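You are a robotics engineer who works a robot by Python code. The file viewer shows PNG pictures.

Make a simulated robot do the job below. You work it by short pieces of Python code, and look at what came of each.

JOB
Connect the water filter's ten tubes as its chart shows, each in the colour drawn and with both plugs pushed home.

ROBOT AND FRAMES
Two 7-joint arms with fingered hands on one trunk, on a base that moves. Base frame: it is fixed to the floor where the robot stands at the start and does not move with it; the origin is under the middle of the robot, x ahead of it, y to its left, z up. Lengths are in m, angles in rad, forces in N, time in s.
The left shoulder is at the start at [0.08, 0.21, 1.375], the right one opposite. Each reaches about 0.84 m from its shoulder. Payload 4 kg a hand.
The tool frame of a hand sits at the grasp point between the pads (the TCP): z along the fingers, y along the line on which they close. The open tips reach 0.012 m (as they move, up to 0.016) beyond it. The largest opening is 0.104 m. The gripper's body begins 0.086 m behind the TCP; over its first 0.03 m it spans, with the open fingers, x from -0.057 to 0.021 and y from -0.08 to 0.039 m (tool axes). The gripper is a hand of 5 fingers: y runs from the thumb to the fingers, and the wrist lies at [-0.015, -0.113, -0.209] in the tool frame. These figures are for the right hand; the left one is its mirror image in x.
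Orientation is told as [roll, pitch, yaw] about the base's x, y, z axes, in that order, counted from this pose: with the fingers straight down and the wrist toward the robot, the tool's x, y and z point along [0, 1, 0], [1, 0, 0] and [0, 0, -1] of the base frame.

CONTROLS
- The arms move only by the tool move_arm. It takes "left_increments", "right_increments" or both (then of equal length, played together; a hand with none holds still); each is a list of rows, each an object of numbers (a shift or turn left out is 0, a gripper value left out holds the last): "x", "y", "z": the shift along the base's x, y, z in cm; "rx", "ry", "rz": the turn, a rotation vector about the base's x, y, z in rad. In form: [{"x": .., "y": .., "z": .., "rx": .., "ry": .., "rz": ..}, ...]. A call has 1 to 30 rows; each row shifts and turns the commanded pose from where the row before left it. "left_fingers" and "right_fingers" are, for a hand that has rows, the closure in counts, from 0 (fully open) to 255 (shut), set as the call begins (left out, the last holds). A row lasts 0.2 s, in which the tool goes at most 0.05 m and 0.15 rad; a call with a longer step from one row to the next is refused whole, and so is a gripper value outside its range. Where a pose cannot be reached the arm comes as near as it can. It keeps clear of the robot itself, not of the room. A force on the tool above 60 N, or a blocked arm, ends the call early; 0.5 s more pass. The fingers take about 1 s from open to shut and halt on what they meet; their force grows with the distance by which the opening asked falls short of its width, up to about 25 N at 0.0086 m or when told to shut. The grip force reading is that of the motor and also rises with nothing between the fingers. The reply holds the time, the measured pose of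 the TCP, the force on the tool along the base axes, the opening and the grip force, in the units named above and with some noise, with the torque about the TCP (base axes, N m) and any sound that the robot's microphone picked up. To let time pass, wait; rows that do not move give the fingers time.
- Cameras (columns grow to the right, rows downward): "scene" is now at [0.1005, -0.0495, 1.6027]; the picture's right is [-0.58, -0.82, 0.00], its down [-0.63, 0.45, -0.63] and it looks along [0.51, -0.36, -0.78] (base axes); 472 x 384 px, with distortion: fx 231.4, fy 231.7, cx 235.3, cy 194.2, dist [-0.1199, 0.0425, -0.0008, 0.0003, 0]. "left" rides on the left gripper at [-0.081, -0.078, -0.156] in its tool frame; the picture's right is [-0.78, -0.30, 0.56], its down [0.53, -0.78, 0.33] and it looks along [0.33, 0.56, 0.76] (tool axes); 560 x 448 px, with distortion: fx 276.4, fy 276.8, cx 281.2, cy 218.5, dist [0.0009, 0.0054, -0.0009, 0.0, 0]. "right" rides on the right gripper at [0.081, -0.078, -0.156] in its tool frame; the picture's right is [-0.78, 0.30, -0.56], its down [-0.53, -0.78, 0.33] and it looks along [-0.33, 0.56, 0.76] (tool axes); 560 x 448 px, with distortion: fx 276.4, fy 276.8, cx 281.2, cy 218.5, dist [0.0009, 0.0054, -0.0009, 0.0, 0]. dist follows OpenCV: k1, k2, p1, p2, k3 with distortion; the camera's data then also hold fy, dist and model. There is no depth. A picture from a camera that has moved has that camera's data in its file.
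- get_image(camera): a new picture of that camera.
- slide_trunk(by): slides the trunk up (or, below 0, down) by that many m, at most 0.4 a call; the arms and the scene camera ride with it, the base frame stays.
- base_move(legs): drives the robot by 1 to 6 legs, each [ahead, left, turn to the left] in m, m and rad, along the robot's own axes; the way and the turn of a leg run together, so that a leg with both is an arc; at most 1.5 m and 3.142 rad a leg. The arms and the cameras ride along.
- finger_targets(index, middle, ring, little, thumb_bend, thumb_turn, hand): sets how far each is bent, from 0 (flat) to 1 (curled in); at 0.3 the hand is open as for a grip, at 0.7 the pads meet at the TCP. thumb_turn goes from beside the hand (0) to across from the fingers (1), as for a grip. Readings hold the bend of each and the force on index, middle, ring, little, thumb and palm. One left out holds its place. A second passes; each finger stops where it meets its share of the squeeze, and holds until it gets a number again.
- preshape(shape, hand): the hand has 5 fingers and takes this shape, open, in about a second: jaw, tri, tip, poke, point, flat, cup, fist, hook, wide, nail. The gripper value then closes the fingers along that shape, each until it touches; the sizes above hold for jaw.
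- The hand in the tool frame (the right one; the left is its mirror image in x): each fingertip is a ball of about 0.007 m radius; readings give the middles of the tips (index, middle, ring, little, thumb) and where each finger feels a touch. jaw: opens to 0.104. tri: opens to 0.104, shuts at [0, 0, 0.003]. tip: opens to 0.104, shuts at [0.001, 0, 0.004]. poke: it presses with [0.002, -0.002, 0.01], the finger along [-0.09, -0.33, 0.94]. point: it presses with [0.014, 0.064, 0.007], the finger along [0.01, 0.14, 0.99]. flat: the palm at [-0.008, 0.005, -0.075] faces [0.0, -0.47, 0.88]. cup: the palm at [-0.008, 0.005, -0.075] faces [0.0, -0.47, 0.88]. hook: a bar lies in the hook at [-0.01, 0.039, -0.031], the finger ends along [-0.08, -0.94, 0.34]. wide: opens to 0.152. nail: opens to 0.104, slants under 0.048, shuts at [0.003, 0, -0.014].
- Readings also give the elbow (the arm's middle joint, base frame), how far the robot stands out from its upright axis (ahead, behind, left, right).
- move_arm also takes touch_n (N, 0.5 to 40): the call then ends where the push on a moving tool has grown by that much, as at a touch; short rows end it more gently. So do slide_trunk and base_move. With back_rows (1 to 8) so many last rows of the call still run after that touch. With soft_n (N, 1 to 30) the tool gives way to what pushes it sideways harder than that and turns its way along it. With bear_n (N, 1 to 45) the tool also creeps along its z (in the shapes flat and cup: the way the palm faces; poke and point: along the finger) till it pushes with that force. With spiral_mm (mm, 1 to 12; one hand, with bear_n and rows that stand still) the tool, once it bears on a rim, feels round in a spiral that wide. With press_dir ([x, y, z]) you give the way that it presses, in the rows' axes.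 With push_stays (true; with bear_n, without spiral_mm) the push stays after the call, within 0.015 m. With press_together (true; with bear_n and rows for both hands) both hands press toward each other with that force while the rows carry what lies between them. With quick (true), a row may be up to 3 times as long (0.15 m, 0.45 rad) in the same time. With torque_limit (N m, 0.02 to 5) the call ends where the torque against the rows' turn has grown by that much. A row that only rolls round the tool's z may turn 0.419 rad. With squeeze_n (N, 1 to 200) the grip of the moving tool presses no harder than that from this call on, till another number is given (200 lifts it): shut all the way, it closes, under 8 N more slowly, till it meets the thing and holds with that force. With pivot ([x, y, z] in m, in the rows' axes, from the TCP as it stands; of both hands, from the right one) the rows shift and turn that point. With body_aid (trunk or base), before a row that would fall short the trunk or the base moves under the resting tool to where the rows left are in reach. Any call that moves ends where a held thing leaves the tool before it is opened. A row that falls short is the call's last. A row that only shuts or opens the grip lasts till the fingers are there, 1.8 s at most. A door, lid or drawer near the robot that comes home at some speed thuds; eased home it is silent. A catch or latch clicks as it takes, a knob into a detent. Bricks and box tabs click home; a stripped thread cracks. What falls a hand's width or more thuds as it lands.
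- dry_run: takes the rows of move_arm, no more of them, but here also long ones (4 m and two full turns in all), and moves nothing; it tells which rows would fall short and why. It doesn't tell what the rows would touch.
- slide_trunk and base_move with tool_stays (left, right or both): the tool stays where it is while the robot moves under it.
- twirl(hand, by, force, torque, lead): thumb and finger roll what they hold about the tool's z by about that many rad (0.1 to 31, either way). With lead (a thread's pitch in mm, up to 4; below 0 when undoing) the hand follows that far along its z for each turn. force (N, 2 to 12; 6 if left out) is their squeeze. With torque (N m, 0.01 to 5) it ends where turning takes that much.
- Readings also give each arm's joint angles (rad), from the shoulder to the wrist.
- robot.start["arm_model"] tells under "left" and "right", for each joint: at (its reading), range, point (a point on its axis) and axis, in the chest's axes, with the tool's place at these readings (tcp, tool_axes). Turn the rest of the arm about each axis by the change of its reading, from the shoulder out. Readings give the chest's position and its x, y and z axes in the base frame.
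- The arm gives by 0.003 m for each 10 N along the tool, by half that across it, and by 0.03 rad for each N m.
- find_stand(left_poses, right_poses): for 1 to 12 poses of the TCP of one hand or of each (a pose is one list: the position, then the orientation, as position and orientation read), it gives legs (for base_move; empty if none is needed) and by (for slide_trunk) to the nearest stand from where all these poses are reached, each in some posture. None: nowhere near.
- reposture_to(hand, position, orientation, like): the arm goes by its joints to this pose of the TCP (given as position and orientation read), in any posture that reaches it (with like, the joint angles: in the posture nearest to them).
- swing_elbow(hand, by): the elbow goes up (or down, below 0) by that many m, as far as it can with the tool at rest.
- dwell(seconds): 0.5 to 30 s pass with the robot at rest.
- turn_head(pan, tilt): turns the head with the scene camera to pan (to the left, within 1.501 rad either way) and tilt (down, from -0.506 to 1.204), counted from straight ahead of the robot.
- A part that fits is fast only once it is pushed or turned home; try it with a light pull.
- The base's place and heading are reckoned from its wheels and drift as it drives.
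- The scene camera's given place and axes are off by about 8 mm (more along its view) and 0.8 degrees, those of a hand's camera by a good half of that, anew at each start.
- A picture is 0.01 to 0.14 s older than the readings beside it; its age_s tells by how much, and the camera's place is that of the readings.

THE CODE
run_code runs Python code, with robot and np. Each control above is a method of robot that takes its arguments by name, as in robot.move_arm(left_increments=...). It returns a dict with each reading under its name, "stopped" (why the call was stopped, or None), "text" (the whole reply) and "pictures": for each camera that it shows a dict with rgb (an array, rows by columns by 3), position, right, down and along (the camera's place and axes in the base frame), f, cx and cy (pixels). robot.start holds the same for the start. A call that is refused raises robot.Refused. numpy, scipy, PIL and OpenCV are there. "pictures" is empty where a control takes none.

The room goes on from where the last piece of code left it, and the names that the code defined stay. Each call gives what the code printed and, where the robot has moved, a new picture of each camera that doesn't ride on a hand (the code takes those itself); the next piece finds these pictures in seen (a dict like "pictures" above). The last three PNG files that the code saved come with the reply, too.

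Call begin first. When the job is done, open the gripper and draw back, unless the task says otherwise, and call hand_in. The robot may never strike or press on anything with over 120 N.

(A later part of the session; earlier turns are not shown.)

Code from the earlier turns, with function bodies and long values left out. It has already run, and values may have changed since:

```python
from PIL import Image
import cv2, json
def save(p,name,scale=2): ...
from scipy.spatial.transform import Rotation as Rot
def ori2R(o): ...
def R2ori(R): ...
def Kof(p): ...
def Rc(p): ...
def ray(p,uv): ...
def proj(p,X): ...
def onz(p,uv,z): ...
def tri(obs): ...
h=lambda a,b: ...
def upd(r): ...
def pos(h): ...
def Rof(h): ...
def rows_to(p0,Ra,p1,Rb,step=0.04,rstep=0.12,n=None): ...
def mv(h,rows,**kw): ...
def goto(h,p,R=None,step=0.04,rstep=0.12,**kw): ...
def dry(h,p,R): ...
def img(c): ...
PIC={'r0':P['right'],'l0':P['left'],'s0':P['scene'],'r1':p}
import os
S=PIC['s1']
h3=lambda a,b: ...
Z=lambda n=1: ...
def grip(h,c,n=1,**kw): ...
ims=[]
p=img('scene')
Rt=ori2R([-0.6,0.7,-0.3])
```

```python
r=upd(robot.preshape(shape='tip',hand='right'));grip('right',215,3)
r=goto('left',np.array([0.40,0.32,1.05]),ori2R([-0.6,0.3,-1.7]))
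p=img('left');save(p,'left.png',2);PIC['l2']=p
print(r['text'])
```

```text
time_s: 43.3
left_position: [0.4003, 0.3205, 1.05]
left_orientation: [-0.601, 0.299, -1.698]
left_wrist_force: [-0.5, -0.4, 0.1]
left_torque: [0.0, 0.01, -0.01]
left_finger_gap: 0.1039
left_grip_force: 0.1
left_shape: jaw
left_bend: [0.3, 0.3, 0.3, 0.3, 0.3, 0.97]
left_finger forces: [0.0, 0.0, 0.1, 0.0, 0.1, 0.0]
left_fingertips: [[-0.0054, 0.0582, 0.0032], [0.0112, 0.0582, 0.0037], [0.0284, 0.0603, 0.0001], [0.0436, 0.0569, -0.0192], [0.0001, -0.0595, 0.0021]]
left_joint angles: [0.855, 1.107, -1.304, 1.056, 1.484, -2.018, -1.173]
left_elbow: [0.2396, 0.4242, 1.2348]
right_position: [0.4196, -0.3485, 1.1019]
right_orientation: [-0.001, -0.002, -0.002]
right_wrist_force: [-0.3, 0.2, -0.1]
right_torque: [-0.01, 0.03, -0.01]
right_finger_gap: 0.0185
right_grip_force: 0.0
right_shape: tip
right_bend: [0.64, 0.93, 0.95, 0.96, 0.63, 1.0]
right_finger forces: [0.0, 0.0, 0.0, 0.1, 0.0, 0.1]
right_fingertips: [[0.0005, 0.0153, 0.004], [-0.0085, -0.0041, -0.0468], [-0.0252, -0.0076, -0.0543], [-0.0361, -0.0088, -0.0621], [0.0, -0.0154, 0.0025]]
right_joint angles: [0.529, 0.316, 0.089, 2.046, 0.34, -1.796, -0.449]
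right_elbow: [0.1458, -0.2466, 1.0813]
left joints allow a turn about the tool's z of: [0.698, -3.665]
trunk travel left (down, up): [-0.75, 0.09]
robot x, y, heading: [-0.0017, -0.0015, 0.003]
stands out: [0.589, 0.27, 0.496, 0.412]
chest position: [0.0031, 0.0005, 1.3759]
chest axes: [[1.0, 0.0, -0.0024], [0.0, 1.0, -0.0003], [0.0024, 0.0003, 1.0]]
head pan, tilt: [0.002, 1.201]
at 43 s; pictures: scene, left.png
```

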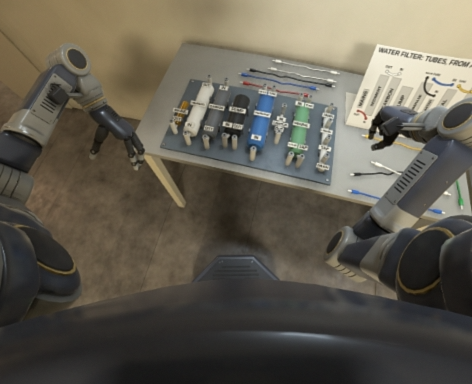

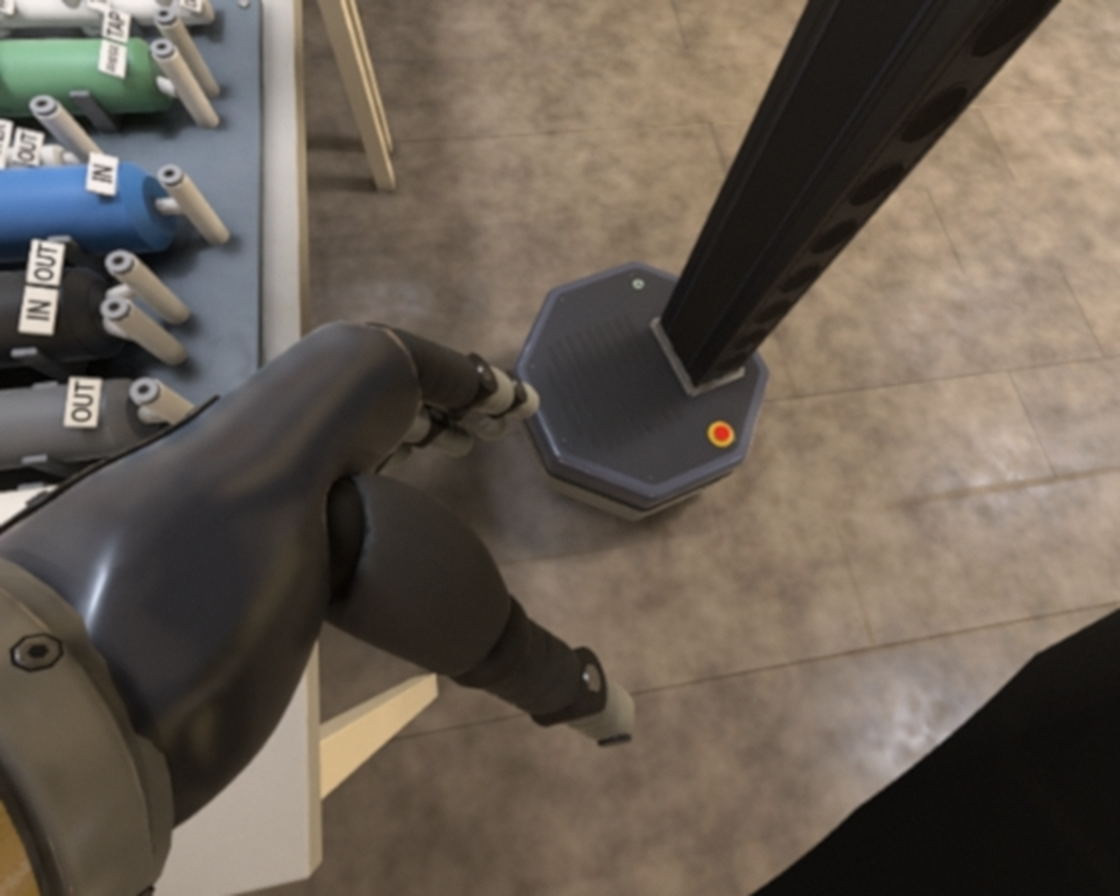

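```python
r=goto('left',np.array([0.40,0.30,1.12]),ori2R([0,0,0]))
r=upd(robot.preshape(shape='tip',hand='left'));grip('left',180,3)
r=upd(robot.base_move(legs=[[0,0,-0.25],[0.22,0,0]]))
print(r['text'])
r=upd(robot.turn_head(pan=0.0,tilt=1.0))
TO=np.array([0.4315,-0.352,0]);TPSI=-0.248
def RT(): return Rot.from_euler('z',TPSI).as_matrix()
def t2w(X): return np.array(X,float)@RT().T+TO
def w2t(X): return (np.array(X,float)-TO)@RT()
for c in ['left','right','scene']:
    p=img(c);save(p,c+'.png',2)
```

```text
time_s: 53.1
left_position: [0.6798, 0.1344, 1.1214]
left_orientation: [-0.003, -0.003, -0.253]
left_wrist_force: [-0.6, -0.6, -0.7]
left_torque: [-0.02, 0.0, -0.01]
left_finger_gap: 0.0301
left_grip_force: 0.0
left_shape: tip
left_bend: [0.57, 0.93, 0.95, 0.96, 0.58, 1.0]
left_finger forces: [0.1, 0.1, 0.0, 0.0, 0.0, 0.0]
left_fingertips: [[-0.0011, 0.0226, 0.0045], [0.0099, -0.0037, -0.0471], [0.0244, -0.0071, -0.0552], [0.036, -0.0082, -0.0612], [0.0003, -0.0233, 0.0031]]
left_joint angles: [1.59, 0.836, -1.401, 2.211, 0.768, -1.485, 0.349]
left_elbow: [0.38, 0.3444, 1.169]
right_position: [0.5363, -0.5001, 1.102]
right_orientation: [-0.002, 0.0, -0.252]
right_wrist_force: [0.6, -0.7, -0.1]
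right_torque: [0.01, -0.01, -0.02]
right_finger_gap: 0.0185
right_grip_force: 0.2
right_shape: tip
right_bend: [0.64, 0.93, 0.95, 0.96, 0.63, 1.0]
right_finger forces: [0.1, 0.0, 0.1, 0.0, 0.0, 0.0]
right_fingertips: [[0.0005, 0.0153, 0.004], [-0.0085, -0.0041, -0.0468], [-0.0252, -0.0076, -0.0543], [-0.0361, -0.0088, -0.0621], [0.0, -0.0154, 0.0025]]
right_joint angles: [0.529, 0.321, 0.089, 2.044, 0.339, -1.799, -0.447]
right_elbow: [0.295, -0.3314, 1.0824]
trunk travel left (down, up): [-0.75, 0.09]
robot x, y, heading: [0.2148, -0.056, -0.248]
stands out: [0.463, 0.27, 0.505, 0.412]
chest position: [0.2196, -0.0564, 1.3743]
chest axes: [[0.9682, -0.2503, -0.0023], [0.2503, 0.9682, -0.0003], [0.0024, -0.0003, 1.0]]
head pan, tilt: [0.002, 1.201]
at 54 s; pictures: scene, left.png, right.png, scene.png
```

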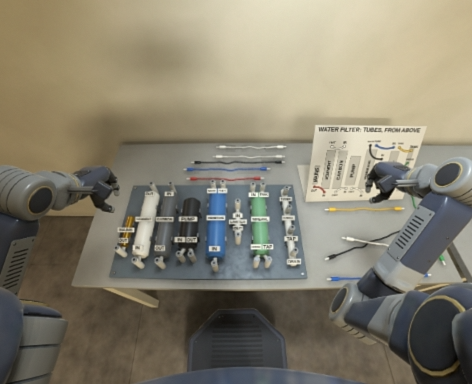

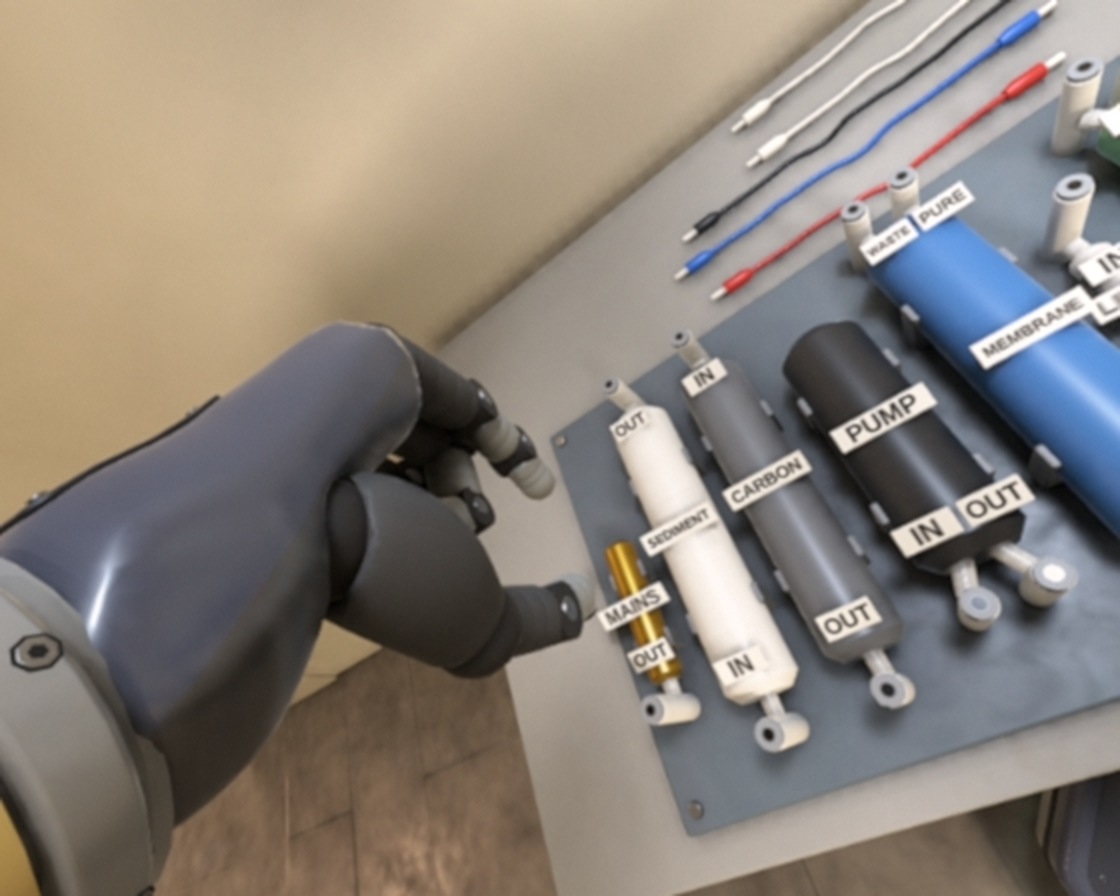

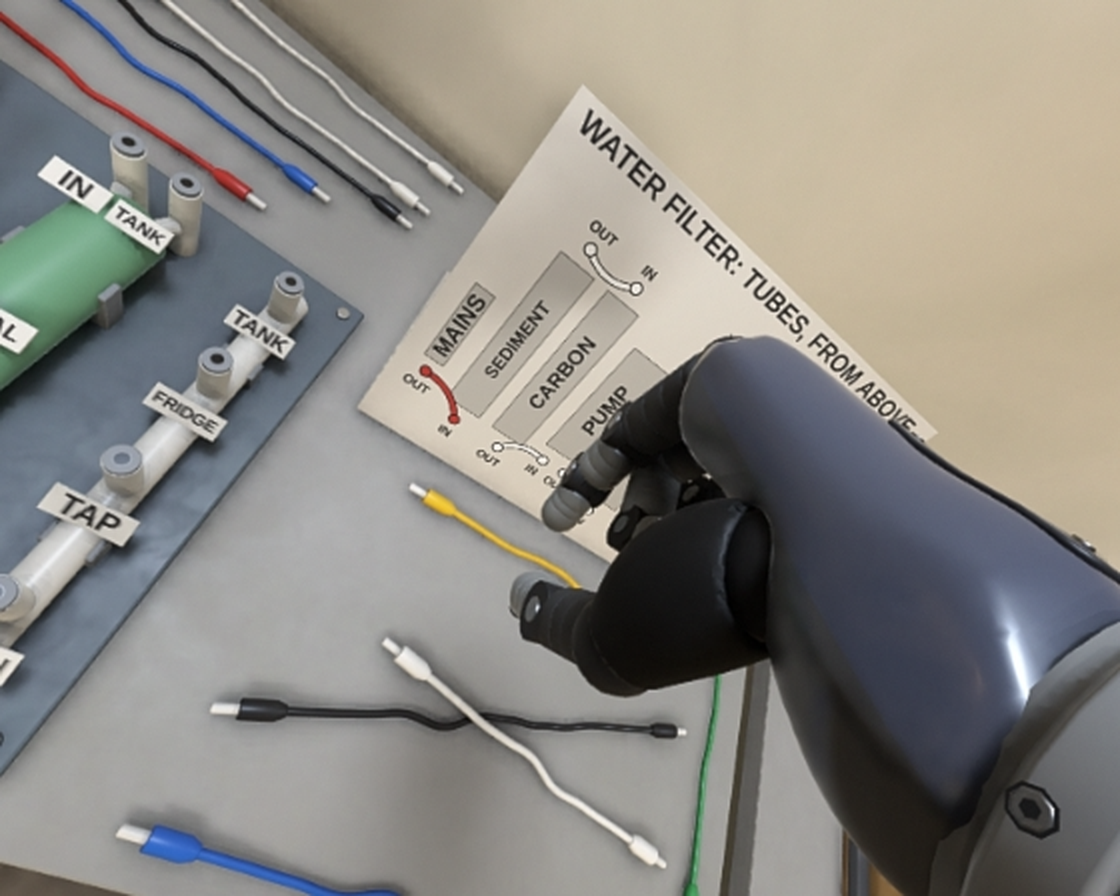

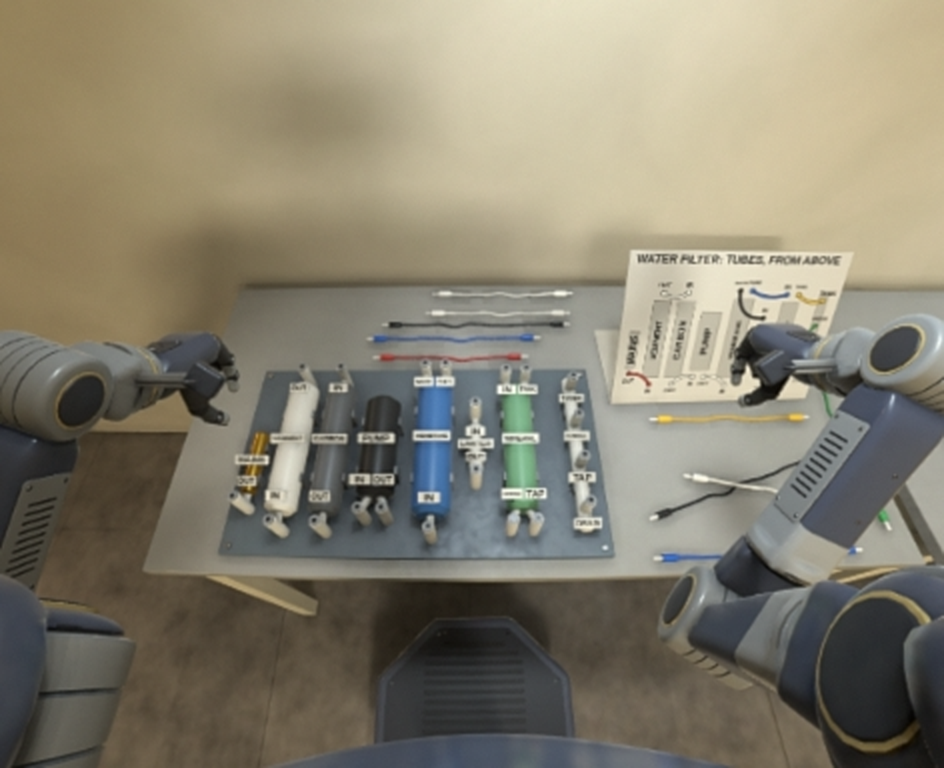

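```python
def TR(r=0,p=0,y=0): return RT()@ori2R([r,p,y])
def tgo(h,X,R=None,**kw): return goto(h,t2w(X),R,**kw)
def tp(h): return w2t(pos(h))
def snap(c):
    p=img(c); p=dict(p); p['cam']=c
    if c!='scene': p['tcp']=pos(c); p['Rtool']=Rof(c)
    return p
def still(h): return mv(h,Z(1))
CAL=[]
views_r=[([0.10,0.0,1.05],(0,0,0)),([0.10,0.10,1.02],(0,0.2,0.5)),([0.25,0.10,1.03],(0,0,0.3)),([0.25,0.25,1.04],(0.3,0,0.6)),([0.12,0.30,1.04],(0.3,-0.2,0.3)),([0.05,0.2,1.0],(0.5,0,0.8)),([0.05,0.05,1.0],(0.6,0,0.2)),([0.15,0.2,1.02],(-0.3,0,0.2)),([0.2,0.05,1.02],(-0.2,-0.3,0.7)),([0.1,-0.1,1.08],(0.2,-0.1,0.5))]
for X,o in views_r:
    r=tgo('right',X,TR(*o)); upd(robot.dwell(seconds=0.5)); CAL.append(snap('right'))
r=tgo('right',[0.1,-0.1,1.12],TR())
views_l=[([0.10,0.65,1.05],(0,0,0)),([0.10,0.55,1.02],(0,0.2,-0.5)),([0.25,0.55,1.03],(0,0,-0.3)),([0.25,0.35,1.04],(-0.3,0,-0.6)),([0.12,0.30,1.04],(-0.3,-0.2,-0.3)),([0.05,0.4,1.0],(-0.5,0,-0.8)),([0.05,0.55,1.0],(-0.6,0,-0.2)),([0.15,0.4,1.02],(0.3,0,-0.2)),([0.2,0.25,1.02],(0.2,-0.3,-0.7)),([0.1,0.7,1.08],(-0.2,-0.1,-0.5))]
for X,o in views_l:
    r=tgo('left',X,TR(*o)); upd(robot.dwell(seconds=0.5)); CAL.append(snap('left'))
def sheet(ims,name,nc=4):
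    ims=list(ims)
    while len(ims)%nc: ims.append(np.zeros_like(ims[0]))
    Image.fromarray(np.vstack([np.hstack(ims[i:i+nc]) for i in range(0,len(ims),nc)])).save(name)
sheet([p['rgb'] for p in CAL[:10]],'a.png');sheet([p['rgb'] for p in CAL[10:]],'b.png')
```

```text
goto err right [ 0.0007 -0.0029  0.001 ] [ 0.005   0.0003 -0.001 ]
goto err right [ 0.0003 -0.0032  0.0001] [ 0.0029  0.0007 -0.0007]
at 102 s; pictures: scene
```

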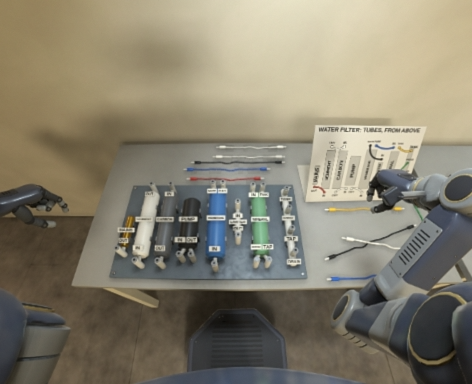

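View /workdir/runs/start0/a.png

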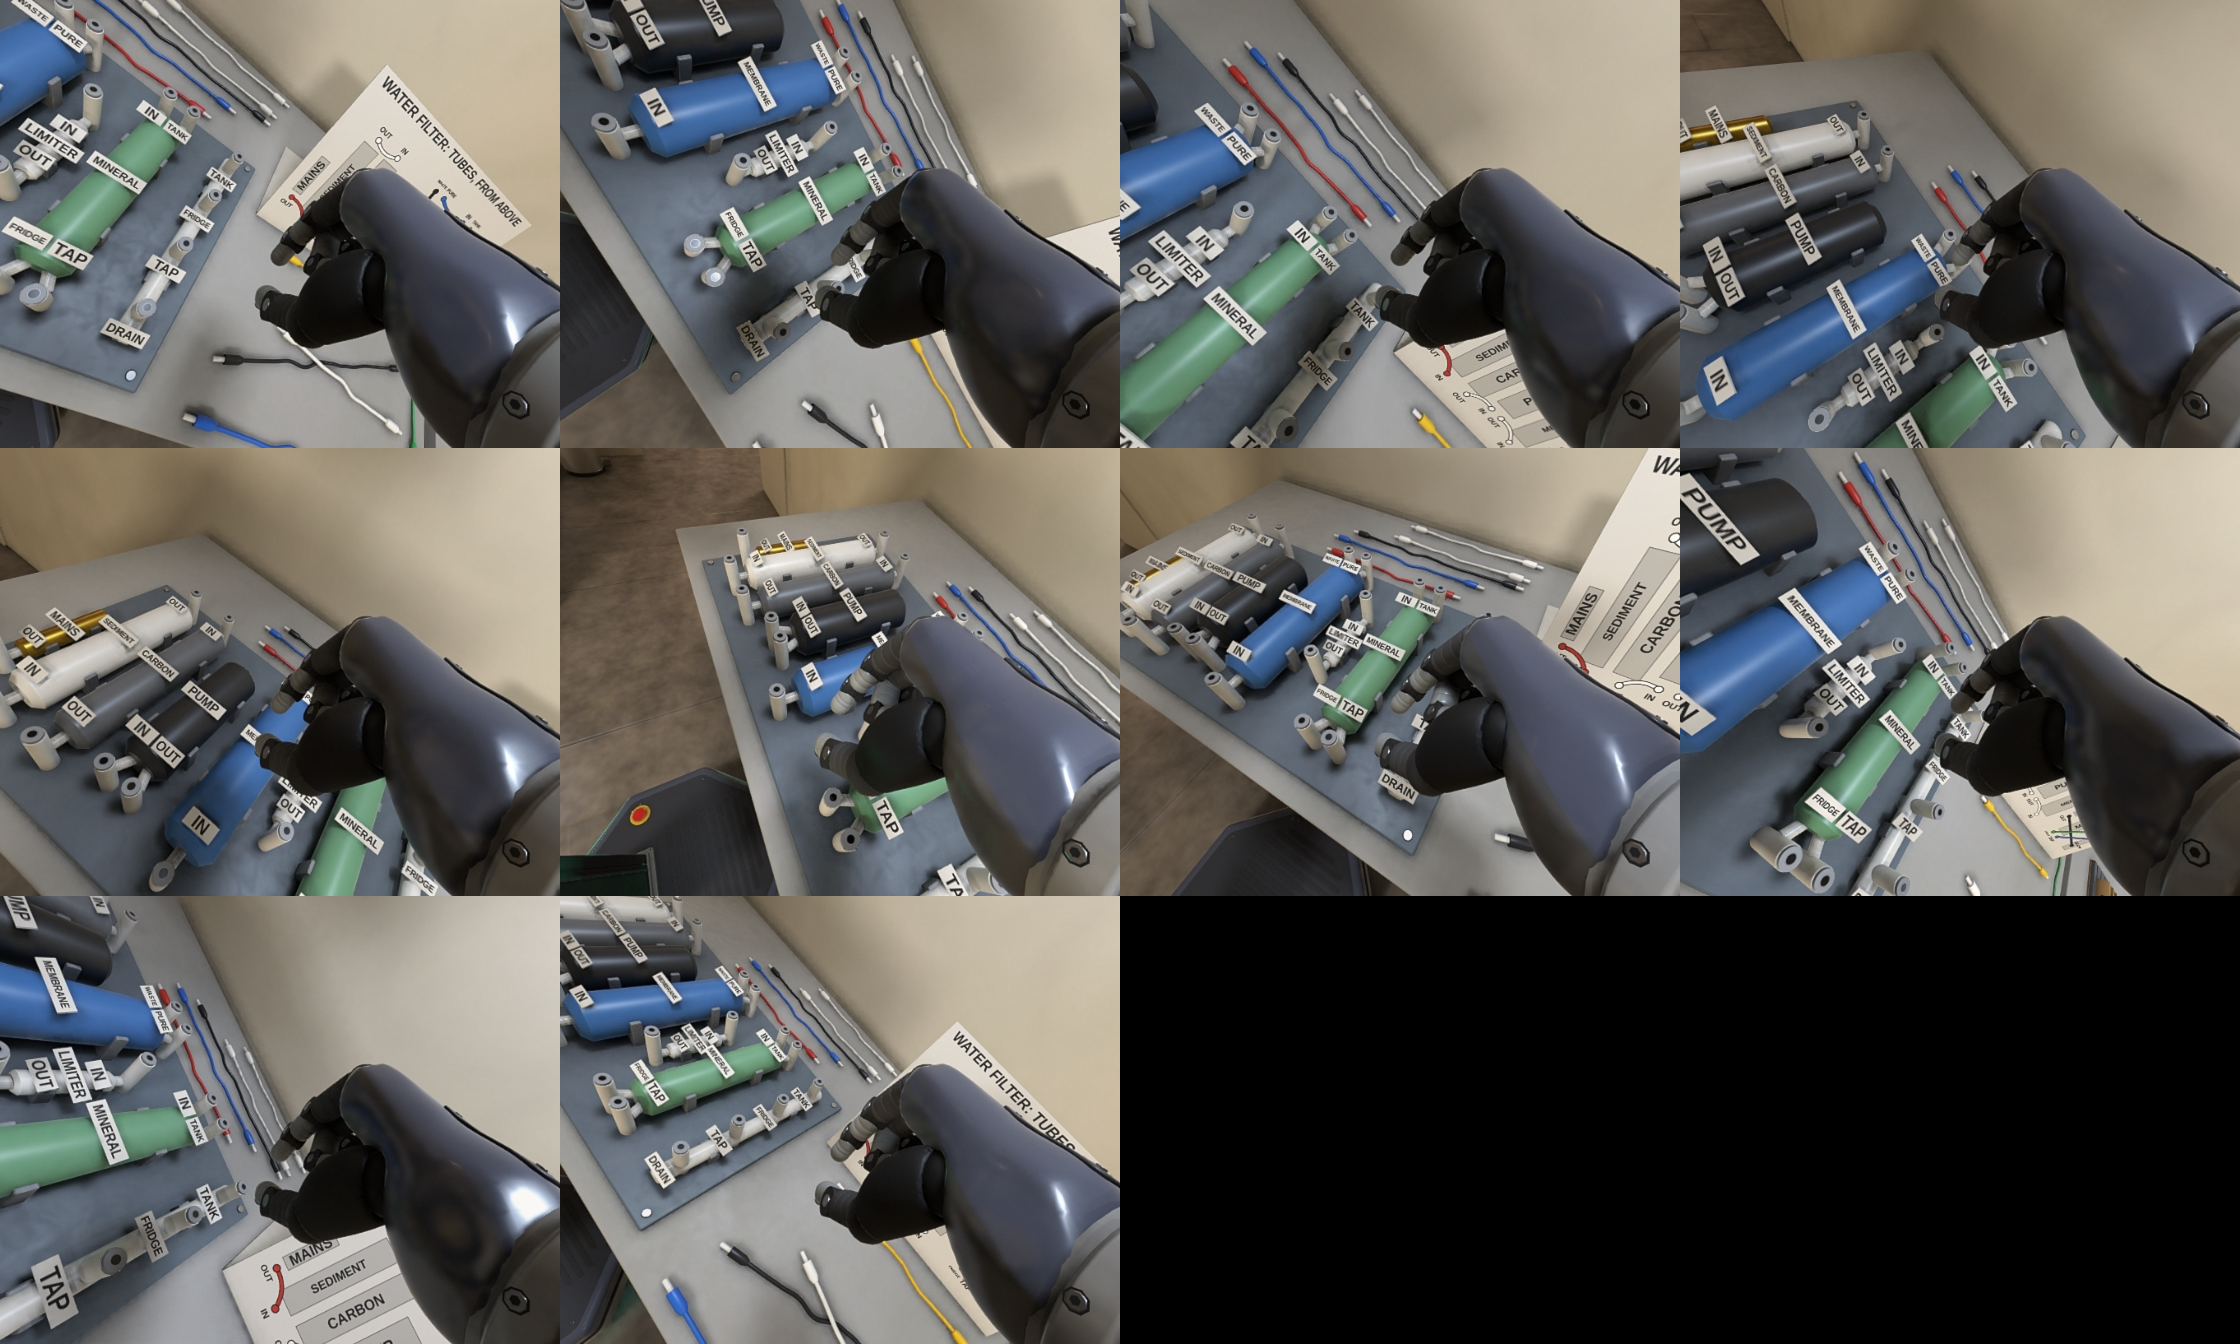

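View /workdir/runs/start0/b.png

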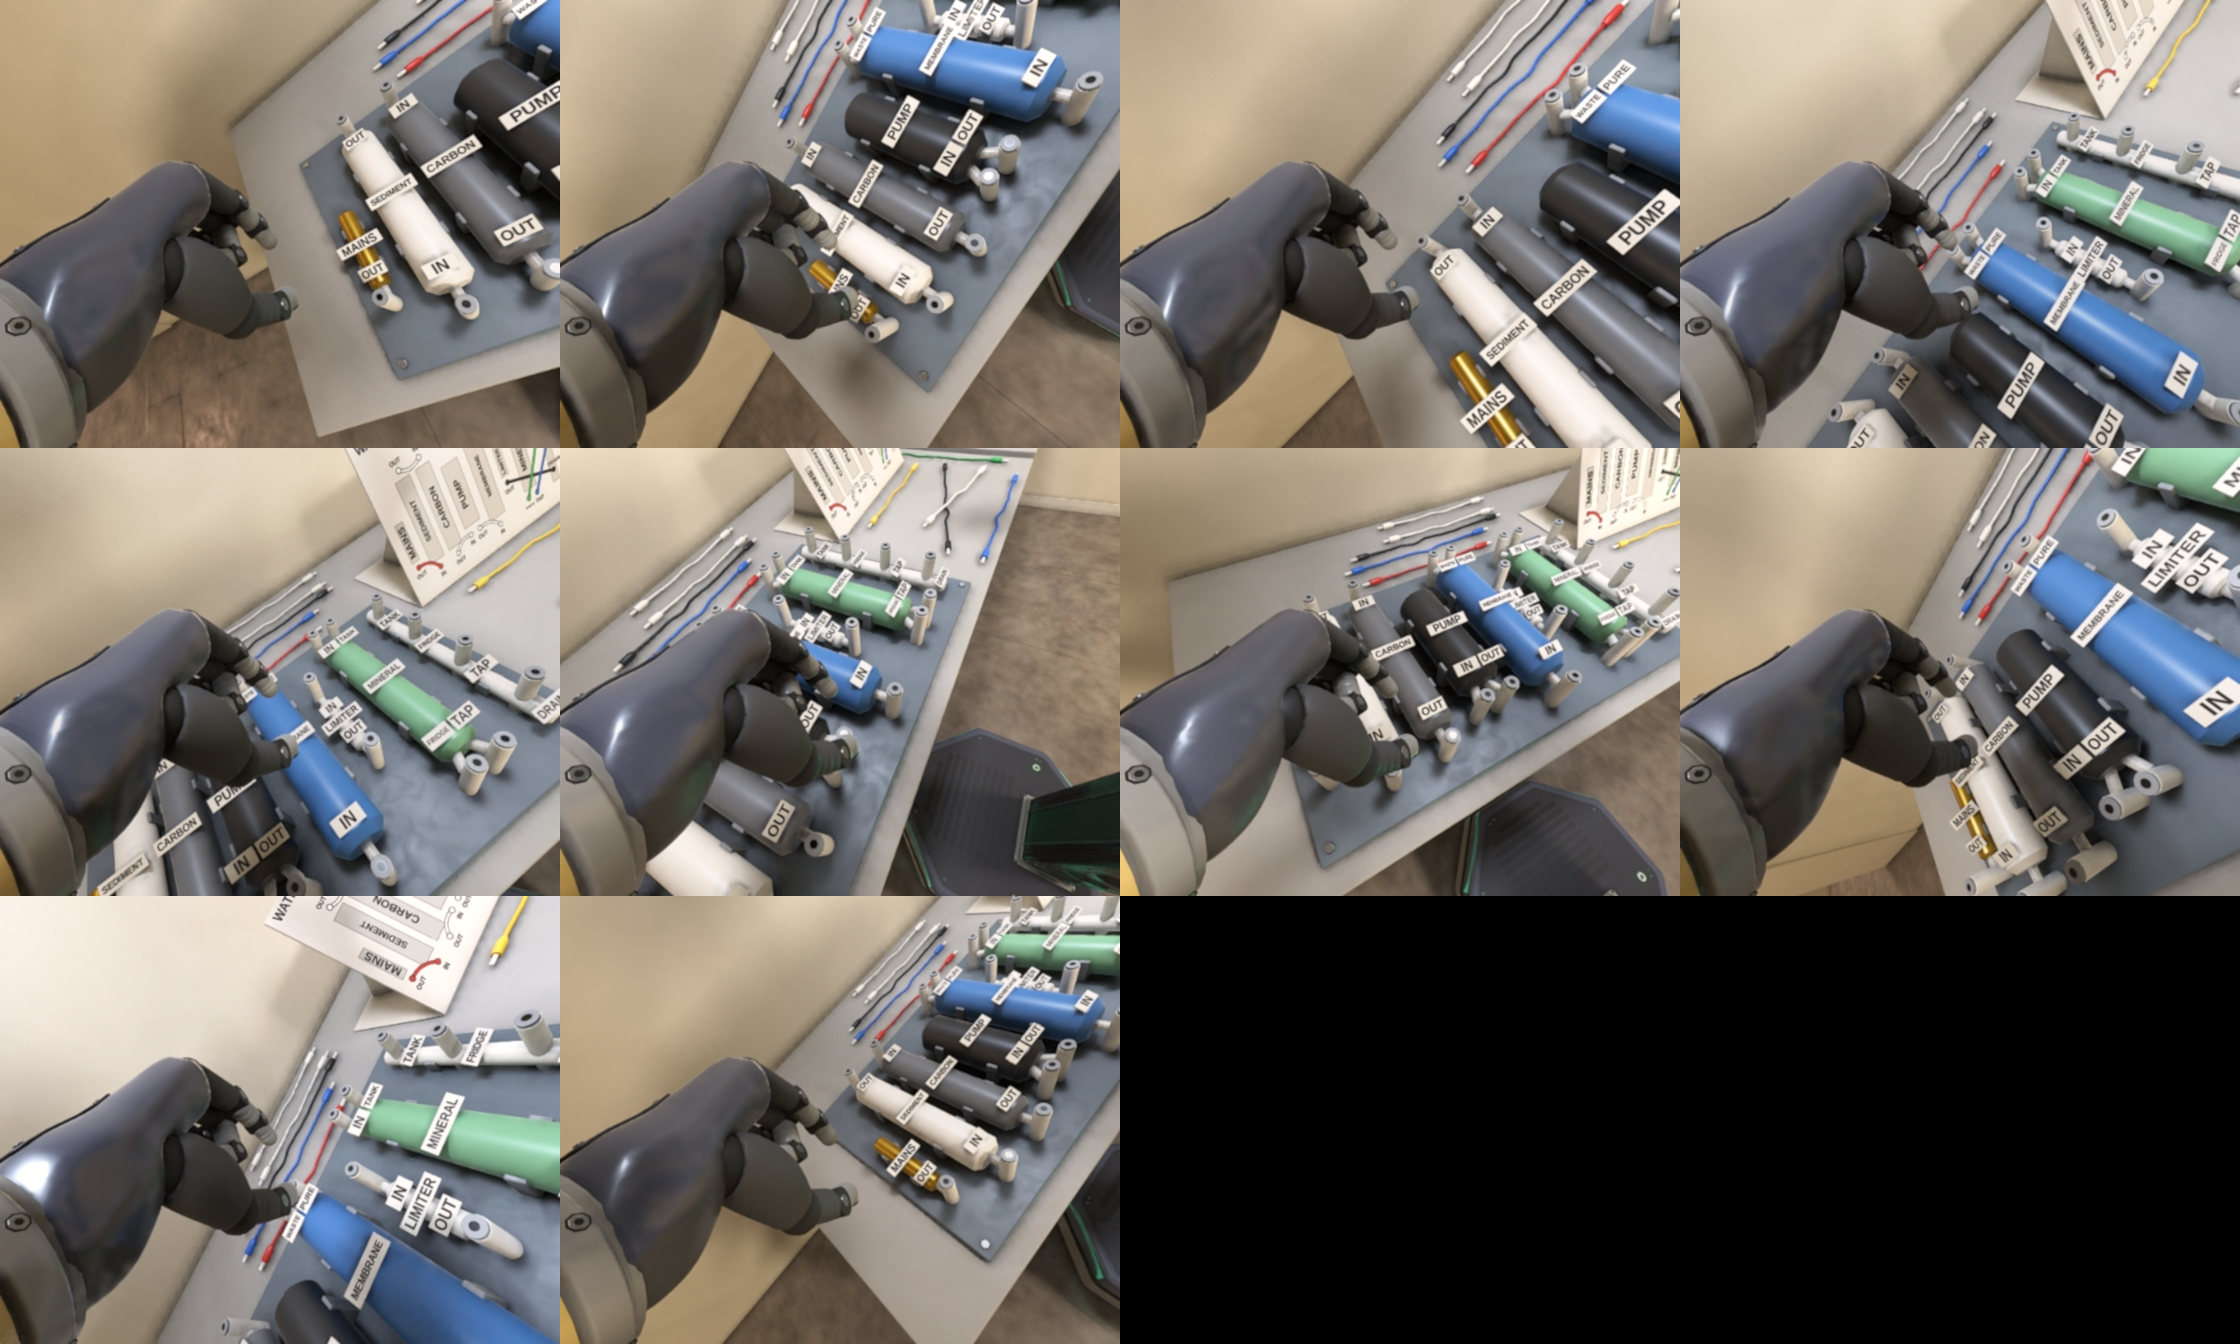

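```python
S=snap('scene')
init=dict(mainsOUT=(235,497),sedIN=(269,521),carbOUT=(315,519),pumpIN=(357,505),pumpOUT=(379,505),memIN=(429,521),minFR=(513,517),minTAP=(537,517),sedOUT=(303,366),carbIN=(340,366),memW=(426,363),memP=(445,363),minIN=(505,366),minTANK=(524,366),limIN=(476,399),limOUT=(477,468),TANK=(573,375),FRIDGE=(579,413),TAP=(584,452),DRAIN=(590,499))
h2=lambda a,b:((a+.5)/2-.5,(b+.5)/2-.5)
SK={k:onz(S,h2(*v),0.868) for k,v in init.items()}
for k in SK: print(k,w2t(SK[k]))
def rect(p,C,half=0.02,res=0.0005,ax=None):
    n=int(round(half/res)); g=np.arange(-n,n+1)*res
    if ax is None: e1=-RT()[:,1]; e2=-RT()[:,0]
    else: e1,e2=ax
    G=C+g[None,:,None]*e1+g[:,None,None]*e2
    uv=proj(p,G.reshape(-1,3)).reshape(len(g),len(g),2).astype(np.float32)
    return cv2.remap(p['rgb'],uv[...,0],uv[...,1],cv2.INTER_CUBIC),uv,G
ims=[]
for i in [0,1,2,7,9,11,14]:
    for k in ['memIN','minFR','minTAP','memW','memP','minIN','limIN','limOUT','TAP','DRAIN']:
        ims.append(cv2.resize(rect(CAL[i],SK[k],0.025)[0],None,fx=1.3,fy=1.3))
sheet(ims,'a.png',10)
```

```text
mainsOUT [0.078  0.6287 0.868 ]
sedIN [0.0388 0.5609 0.868 ]
carbOUT [0.0437 0.4852 0.868 ]
pumpIN [0.068  0.4193 0.868 ]
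pumpOUT [0.0684 0.3833 0.868 ]
memIN [0.0425 0.3009 0.868 ]
minFR [0.0486 0.1671 0.868 ]
minTAP [0.0482 0.1286 0.868 ]
sedOUT [0.3452 0.5614 0.868 ]
carbIN [0.3447 0.4875 0.868 ]
memW [0.3509 0.3201 0.868 ]
memP [0.3507 0.2833 0.868 ]
minIN [0.3433 0.1677 0.868 ]
minTANK [0.3432 0.131  0.868 ]
limIN [0.2693 0.2242 0.868 ]
limOUT [0.1333 0.2237 0.868 ]
TANK [0.3221 0.0384 0.868 ]
FRIDGE [0.2388 0.0376 0.868 ]
TAP [0.1614 0.0385 0.868 ]
DRAIN [0.0769 0.0392 0.868 ]
at 102 s; pictures: a.png
```

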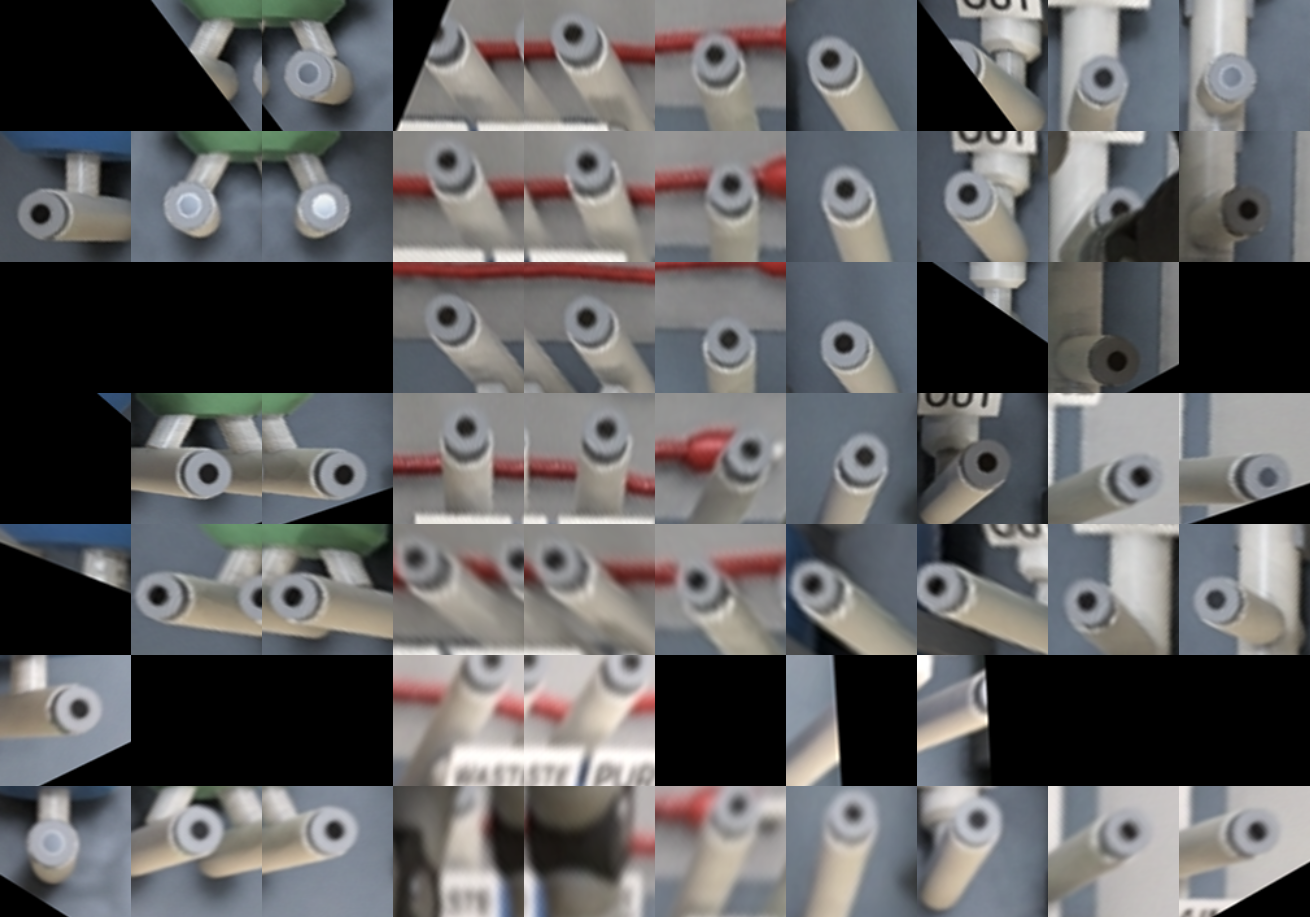

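```python
from scipy.optimize import least_squares
from scipy.ndimage import gaussian_filter
def mk_tpl(res=0.0005,r0=0.0037,r1=0.007):
    n=int(round(r1/res)); g=np.arange(-n,n+1)*res; rr=np.hypot(*np.meshgrid(g,g))
    t=gaussian_filter((rr>r0).astype(np.float32),1.5); m=(rr<=r1).astype(np.float32); return t,m,n
TPL,TM,TN=mk_tpl()
def detect(p,C,rad=0.012):
    c=proj(p,C)[0]
    if np.dot(C-p['position'],p['along'])<0.05 or not(8<c[0]<p['rgb'].shape[1]-8 and 8<c[1]<p['rgb'].shape[0]-8): return None
    im,uv,G=rect(p,C,rad+0.007)
    g=im.astype(np.float32).mean(2)
    s=cv2.matchTemplate(g,TPL,cv2.TM_CCOEFF_NORMED,mask=TM); s[~np.isfinite(s)]=0
    j,i=np.unravel_index(np.argmax(s),s.shape)
    if j in(0,s.shape[0]-1) or i in(0,s.shape[1]-1): return None
    dx=(s[j,i-1]-s[j,i+1])/(2*(s[j,i-1]-2*s[j,i]+s[j,i+1])); dy=(s[j-1,i]-s[j+1,i])/(2*(s[j-1,i]-2*s[j,i]+s[j+1,i]))
    X=G[j+TN,i+TN]+dx*(G[0,1]-G[0,0])+dy*(G[1,0]-G[0,0])
    u=proj(p,X)[0]
    if not(8<u[0]<p['rgb'].shape[1]-8 and 8<u[1]<p['rgb'].shape[0]-8): return None
    return u,float(s[j,i]),X
CC={'left':np.zeros(6),'right':np.zeros(6),'scene':np.zeros(6)}
def corr(p,c=None):
    if 'raw' in p: p=p['raw']
    if c is None: c=CC[p['cam']]
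    R=Rc(p); U_,_,V_=np.linalg.svd(R); R=U_@V_
    q=dict(p); q['raw']=p; q['position']=np.array(p['position'])+R@c[:3]
    R2=R@Rot.from_rotvec(c[3:]).as_matrix(); q['right'],q['down'],q['along']=R2.T
    return q
SK={k:onz(S,h2(*v),0.885) for k,v in init.items()}
names=list(SK)
def BA(obs,pics,fixcam=False):
    def unpack(x): return {'left':x[:6],'right':x[6:12]},x[12:].reshape(-1,3)
    by={}
    for i,k,u in obs: by.setdefault(i,[]).append((names.index(k),u))
    X0=np.array([SK[k] for k in names])
    def f(x):
        cc,X=unpack(x); out=[]
        for i,l in by.items():
            q=corr(pics[i],cc[pics[i]['cam']])
            out.append((proj(q,X[[a for a,_ in l]])-np.array([u for _,u in l])).ravel())
        out.append(x[:12]/np.array([.004]*3+[.008]*3+[.004]*3+[.008]*3)*0.3); out.append((X-X0).ravel()*3)
        return np.concatenate(out)
    x0=np.concatenate([CC['left'],CC['right'],X0.ravel()])
    s=least_squares(f,x0,loss='soft_l1',f_scale=0.7,x_scale=0.01)
    cc,X=unpack(s.x); res=f(s.x)[:2*len(obs)].reshape(-1,2)
    return cc,X,res
for it,rad in enumerate([0.018,0.008,0.004]):
    obs=[]
    for i,p in enumerate(CAL):
        q=corr(p)
        for k in names:
            d=detect(q,SK[k],rad)
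            if d and d[1]>0.85: obs.append((i,k,d[0]))
    cc,X,res=BA(obs,CAL)
    CC.update(cc); SK=dict(zip(names,X)); e=np.linalg.norm(res,axis=1)
    print(len(obs),np.median(e),np.percentile(e,90),cc)
for k in names: print(k,w2t(SK[k]),sum(o[1]==k for o in obs))
for i in range(20):
    m=np.array([o[0]==i for o in obs]); print(i,m.sum(),res[m].mean(0),res[m].std(0))
```

```text
169 0.3219802329864124 0.9582762324689852 {'left': array([ 0.0045,  0.0007, -0.0029, -0.002 ,  0.0079, -0.0002]), 'right': array([ 0.0018, -0.0027,  0.004 , -0.0026, -0.0004, -0.0071])}
187 0.3845731927986805 0.9456296641093118 {'left': array([ 0.005 ,  0.0009, -0.0027, -0.0017,  0.0079, -0.0012]), 'right': array([ 0.0018, -0.0023,  0.0039, -0.0019, -0.0005, -0.0069])}
189 0.3876129468020382 0.9533195114806664 {'left': array([ 0.005 ,  0.001 , -0.0027, -0.0017,  0.0079, -0.0012]), 'right': array([ 0.0017, -0.0023,  0.0038, -0.002 , -0.0006, -0.0069])}
mainsOUT [0.0885 0.6261 0.882 ] 5
sedIN [0.0496 0.5567 0.8805] 3
carbOUT [0.0475 0.4811 0.8821] 6
pumpIN [0.0695 0.4147 0.8822] 6
pumpOUT [0.069  0.3767 0.8822] 8
memIN [0.0378 0.3013 0.8818] 7
minFR [0.0472 0.168  0.8826] 7
minTAP [0.0465 0.1303 0.883 ] 8
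sedOUT [0.3452 0.5511 0.8823] 10
carbIN [0.3434 0.476  0.8829] 14
memW [0.3473 0.3151 0.8828] 14
memP [0.3468 0.277  0.8829] 15
minIN [0.3328 0.1634 0.8834] 13
minTANK [0.3319 0.1256 0.8835] 14
limIN [0.2608 0.2226 0.883 ] 15
limOUT [0.1309 0.2248 0.883 ] 12
TANK [0.3125 0.039  0.8834] 8
FRIDGE [0.2327 0.0402 0.8829] 9
TAP [0.1529 0.0414 0.8827] 10
DRAIN [0.0731 0.0428 0.883 ] 5
0 8 [0.2475 0.3839] [0.2061 0.2234]
1 9 [-0.1789  0.1767] [0.1371 0.1563]
2 7 [-0.2899 -0.1838] [0.1085 0.1478]
3 6 [ 1.1563 -0.2588] [0.1784 0.1074]
4 7 [-0.0726 -0.2294] [0.1984 0.1308]
5 12 [-0.1225 -0.1673] [0.1309 0.2204]
6 14 [-0.2283  0.1173] [0.1653 0.1661]
7 10 [0.0134 0.2228] [0.1215 0.129 ]
8 9 [ 0.1854 -0.4973] [0.0853 0.1293]
9 13 [0.1418 0.1824] [0.2007 0.1691]
10 4 [ 0.4839 -0.1271] [0.2008 0.2594]
11 7 [0.3625 0.5203] [0.277  0.3852]
12 4 [-0.2896 -0.8681] [0.0871 0.3929]
13 10 [-0.1485  0.2049] [0.0717 0.2263]
14 11 [0.0671 0.6585] [0.4267 0.2627]
15 14 [-0.5498 -0.6233] [0.2341 0.229 ]
16 15 [0.1009 0.2272] [0.1719 0.2864]
17 9 [ 0.1782 -0.4678] [0.2435 0.4085]
18 8 [0.1317 0.0459] [0.3501 0.1589]
19 12 [0.1171 0.0634] [0.3124 0.1372]
at 102 s; pictures: none, as the robot has not moved
```

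```python
TPSI=-0.264
SKT={k:w2t(SK[k]) for k in names}
zs=np.mean([v[2] for v in SKT.values()])
for k in names: SKT[k][2]=0.8827; print(k,SKT[k])
def ortho(p,u0,u1,v0,v1,z,res=0.0005,grid=None):
    us=np.arange(u1,u0,-res); vs=np.arange(v1,v0,-res)
    G=np.stack([np.repeat(us[:,None],len(vs),1),np.repeat(vs[None],len(us),0),np.full((len(us),len(vs)),z)],-1)
    Xw=t2w(G.reshape(-1,3))
    uv=proj(p,Xw); uv[((Xw-p['position'])@p['along'])<0.02]=-10
    uv=uv.reshape(len(us),len(vs),2).astype(np.float32)
    im=cv2.remap(p['rgb'],uv[...,0],uv[...,1],cv2.INTER_CUBIC)
    if grid:
        for u in np.arange(np.ceil(u0/grid)*grid,u1,grid):
            y=int(round((u1-u)/res)); im[y:y+1,::4]=(255,0,255); cv2.putText(im,'%.2f'%u,(0,y-2),0,0.35,(255,255,0),1)
        for v in np.arange(np.ceil(v0/grid)*grid,v1,grid):
            x=int(round((v1-v)/res)); im[::4,x:x+1]=(255,0,255); cv2.putText(im,'%.2f'%v,(x+1,10),0,0.35,(255,255,0),1)
    return im
ims=[ortho(corr(CAL[i]),0.40,0.50,0.34,0.48,0.805,0.0004,0.02) for i in [2,3,5,11,12,17]]
ims+=[ortho(corr(CAL[i]),0.02,0.12,-0.2,-0.06,0.805,0.0004,0.02) for i in [0,1,9]]
sheet(ims,'a.png',3)
```

```text
mainsOUT [0.0785 0.6274 0.8827]
sedIN [0.0407 0.5574 0.8827]
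carbOUT [0.0398 0.4818 0.8827]
pumpIN [0.0629 0.4157 0.8827]
pumpOUT [0.0629 0.3778 0.8827]
memIN [0.033  0.3019 0.8827]
minFR [0.0445 0.1688 0.8827]
minTAP [0.0444 0.131  0.8827]
sedOUT [0.3363 0.5565 0.8827]
carbIN [0.3357 0.4815 0.8827]
memW [0.3423 0.3206 0.8827]
memP [0.3423 0.2826 0.8827]
minIN [0.3302 0.1687 0.8827]
minTANK [0.3298 0.1309 0.8827]
limIN [0.2572 0.2267 0.8827]
limOUT [0.1273 0.2268 0.8827]
TANK [0.3118 0.044  0.8827]
FRIDGE [0.232  0.0439 0.8827]
TAP [0.1523 0.0438 0.8827]
DRAIN [0.0724 0.044  0.8827]
at 102 s; pictures: a.png
```

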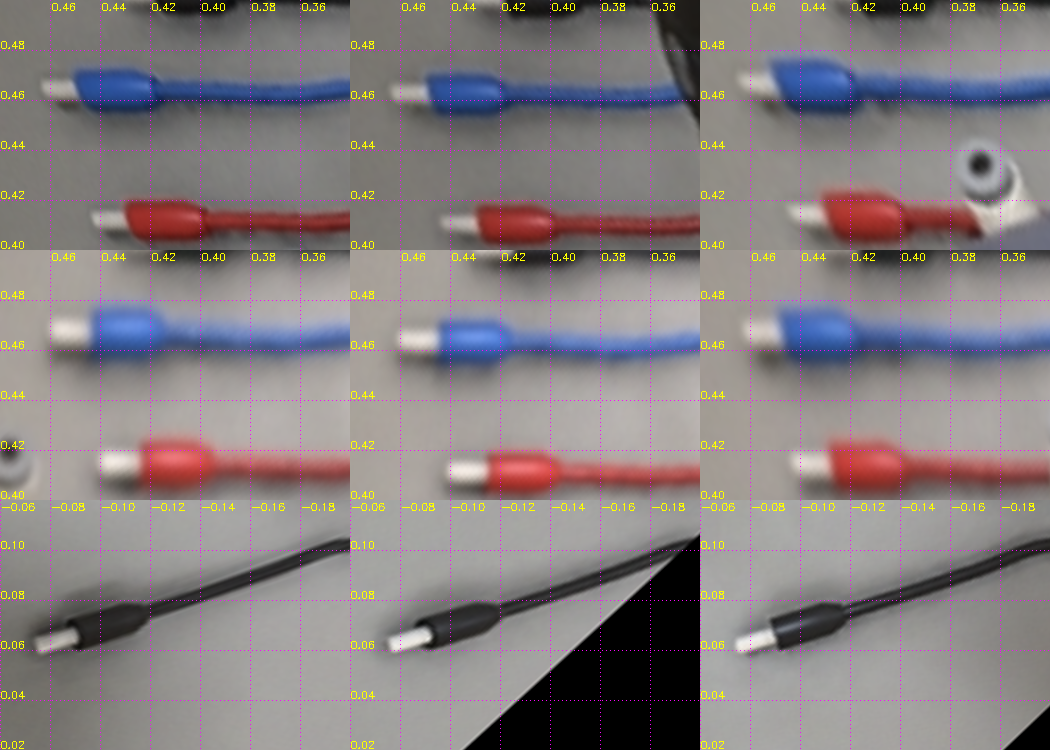

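```python
TH=np.radians(50)
r=tgo('right',[0.10,0.17,1.08],TR(TH,0,0))
r=tgo('left',[0.10,0.30,1.08],TR(-TH,0,0))
grip('left',215,3)
print(r['text'])
for c in ['left','right','scene']:
    p=snap(c);save(p,c+'.png',2)
```

```text
goto err left [0.0024 0.0017 0.0015] [-0.0002 -0.0072 -0.003 ]
time_s: 107.7
left_position: [0.6087, -0.0868, 1.0815]
left_orientation: [-0.871, -0.007, -0.267]
left_wrist_force: [-0.7, 0.3, 0.0]
left_torque: [0.02, 0.0, 0.01]
left_finger_gap: 0.03
left_grip_force: 0.1
left_shape: tip
left_bend: [0.57, 0.93, 0.95, 0.96, 0.58, 1.0]
left_finger forces: [0.1, 0.0, 0.1, 0.1, 0.1, 0.0]
left_fingertips: [[-0.0009, 0.0237, 0.0042], [0.0099, -0.0037, -0.0471], [0.0244, -0.0071, -0.0552], [0.036, -0.0082, -0.0612], [-0.0007, -0.0239, 0.0029]]
left_joint angles: [1.218, -0.351, -0.862, 2.115, 0.695, -1.482, -0.065]
left_elbow: [0.2694, 0.0367, 1.0968]
right_position: [0.5704, -0.215, 1.0802]
right_orientation: [0.868, 0.001, -0.262]
right_wrist_force: [-0.2, -0.1, 0.4]
right_torque: [0.04, -0.01, 0.02]
right_finger_gap: 0.0185
right_grip_force: 0.0
right_shape: tip
right_bend: [0.64, 0.93, 0.95, 0.96, 0.63, 1.0]
right_finger forces: [0.0, 0.1, 0.0, 0.0, 0.0, 0.1]
right_fingertips: [[0.0005, 0.0153, 0.004], [-0.0085, -0.0041, -0.0468], [-0.0252, -0.0076, -0.0543], [-0.0361, -0.0088, -0.0621], [0.0, -0.0154, 0.0025]]
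right_joint angles: [0.346, -0.241, -0.185, 2.14, 0.78, -1.271, 0.152]
right_elbow: [0.1636, -0.2291, 1.0863]
left joints allow a turn about the tool's z of: [3.491, -1.222]
trunk travel left (down, up): [-0.75, 0.09]
robot x, y, heading: [0.2147, -0.056, -0.248]
stands out: [0.434, 0.27, 0.299, 0.293]
chest position: [0.2187, -0.056, 1.3747]
chest axes: [[0.9682, -0.2503, -0.0011], [0.2503, 0.9682, 0.0003], [0.001, -0.0006, 1.0]]
head pan, tilt: [0.002, 1.0]
at 109 s; pictures: scene, left.png, right.png, scene.png
```

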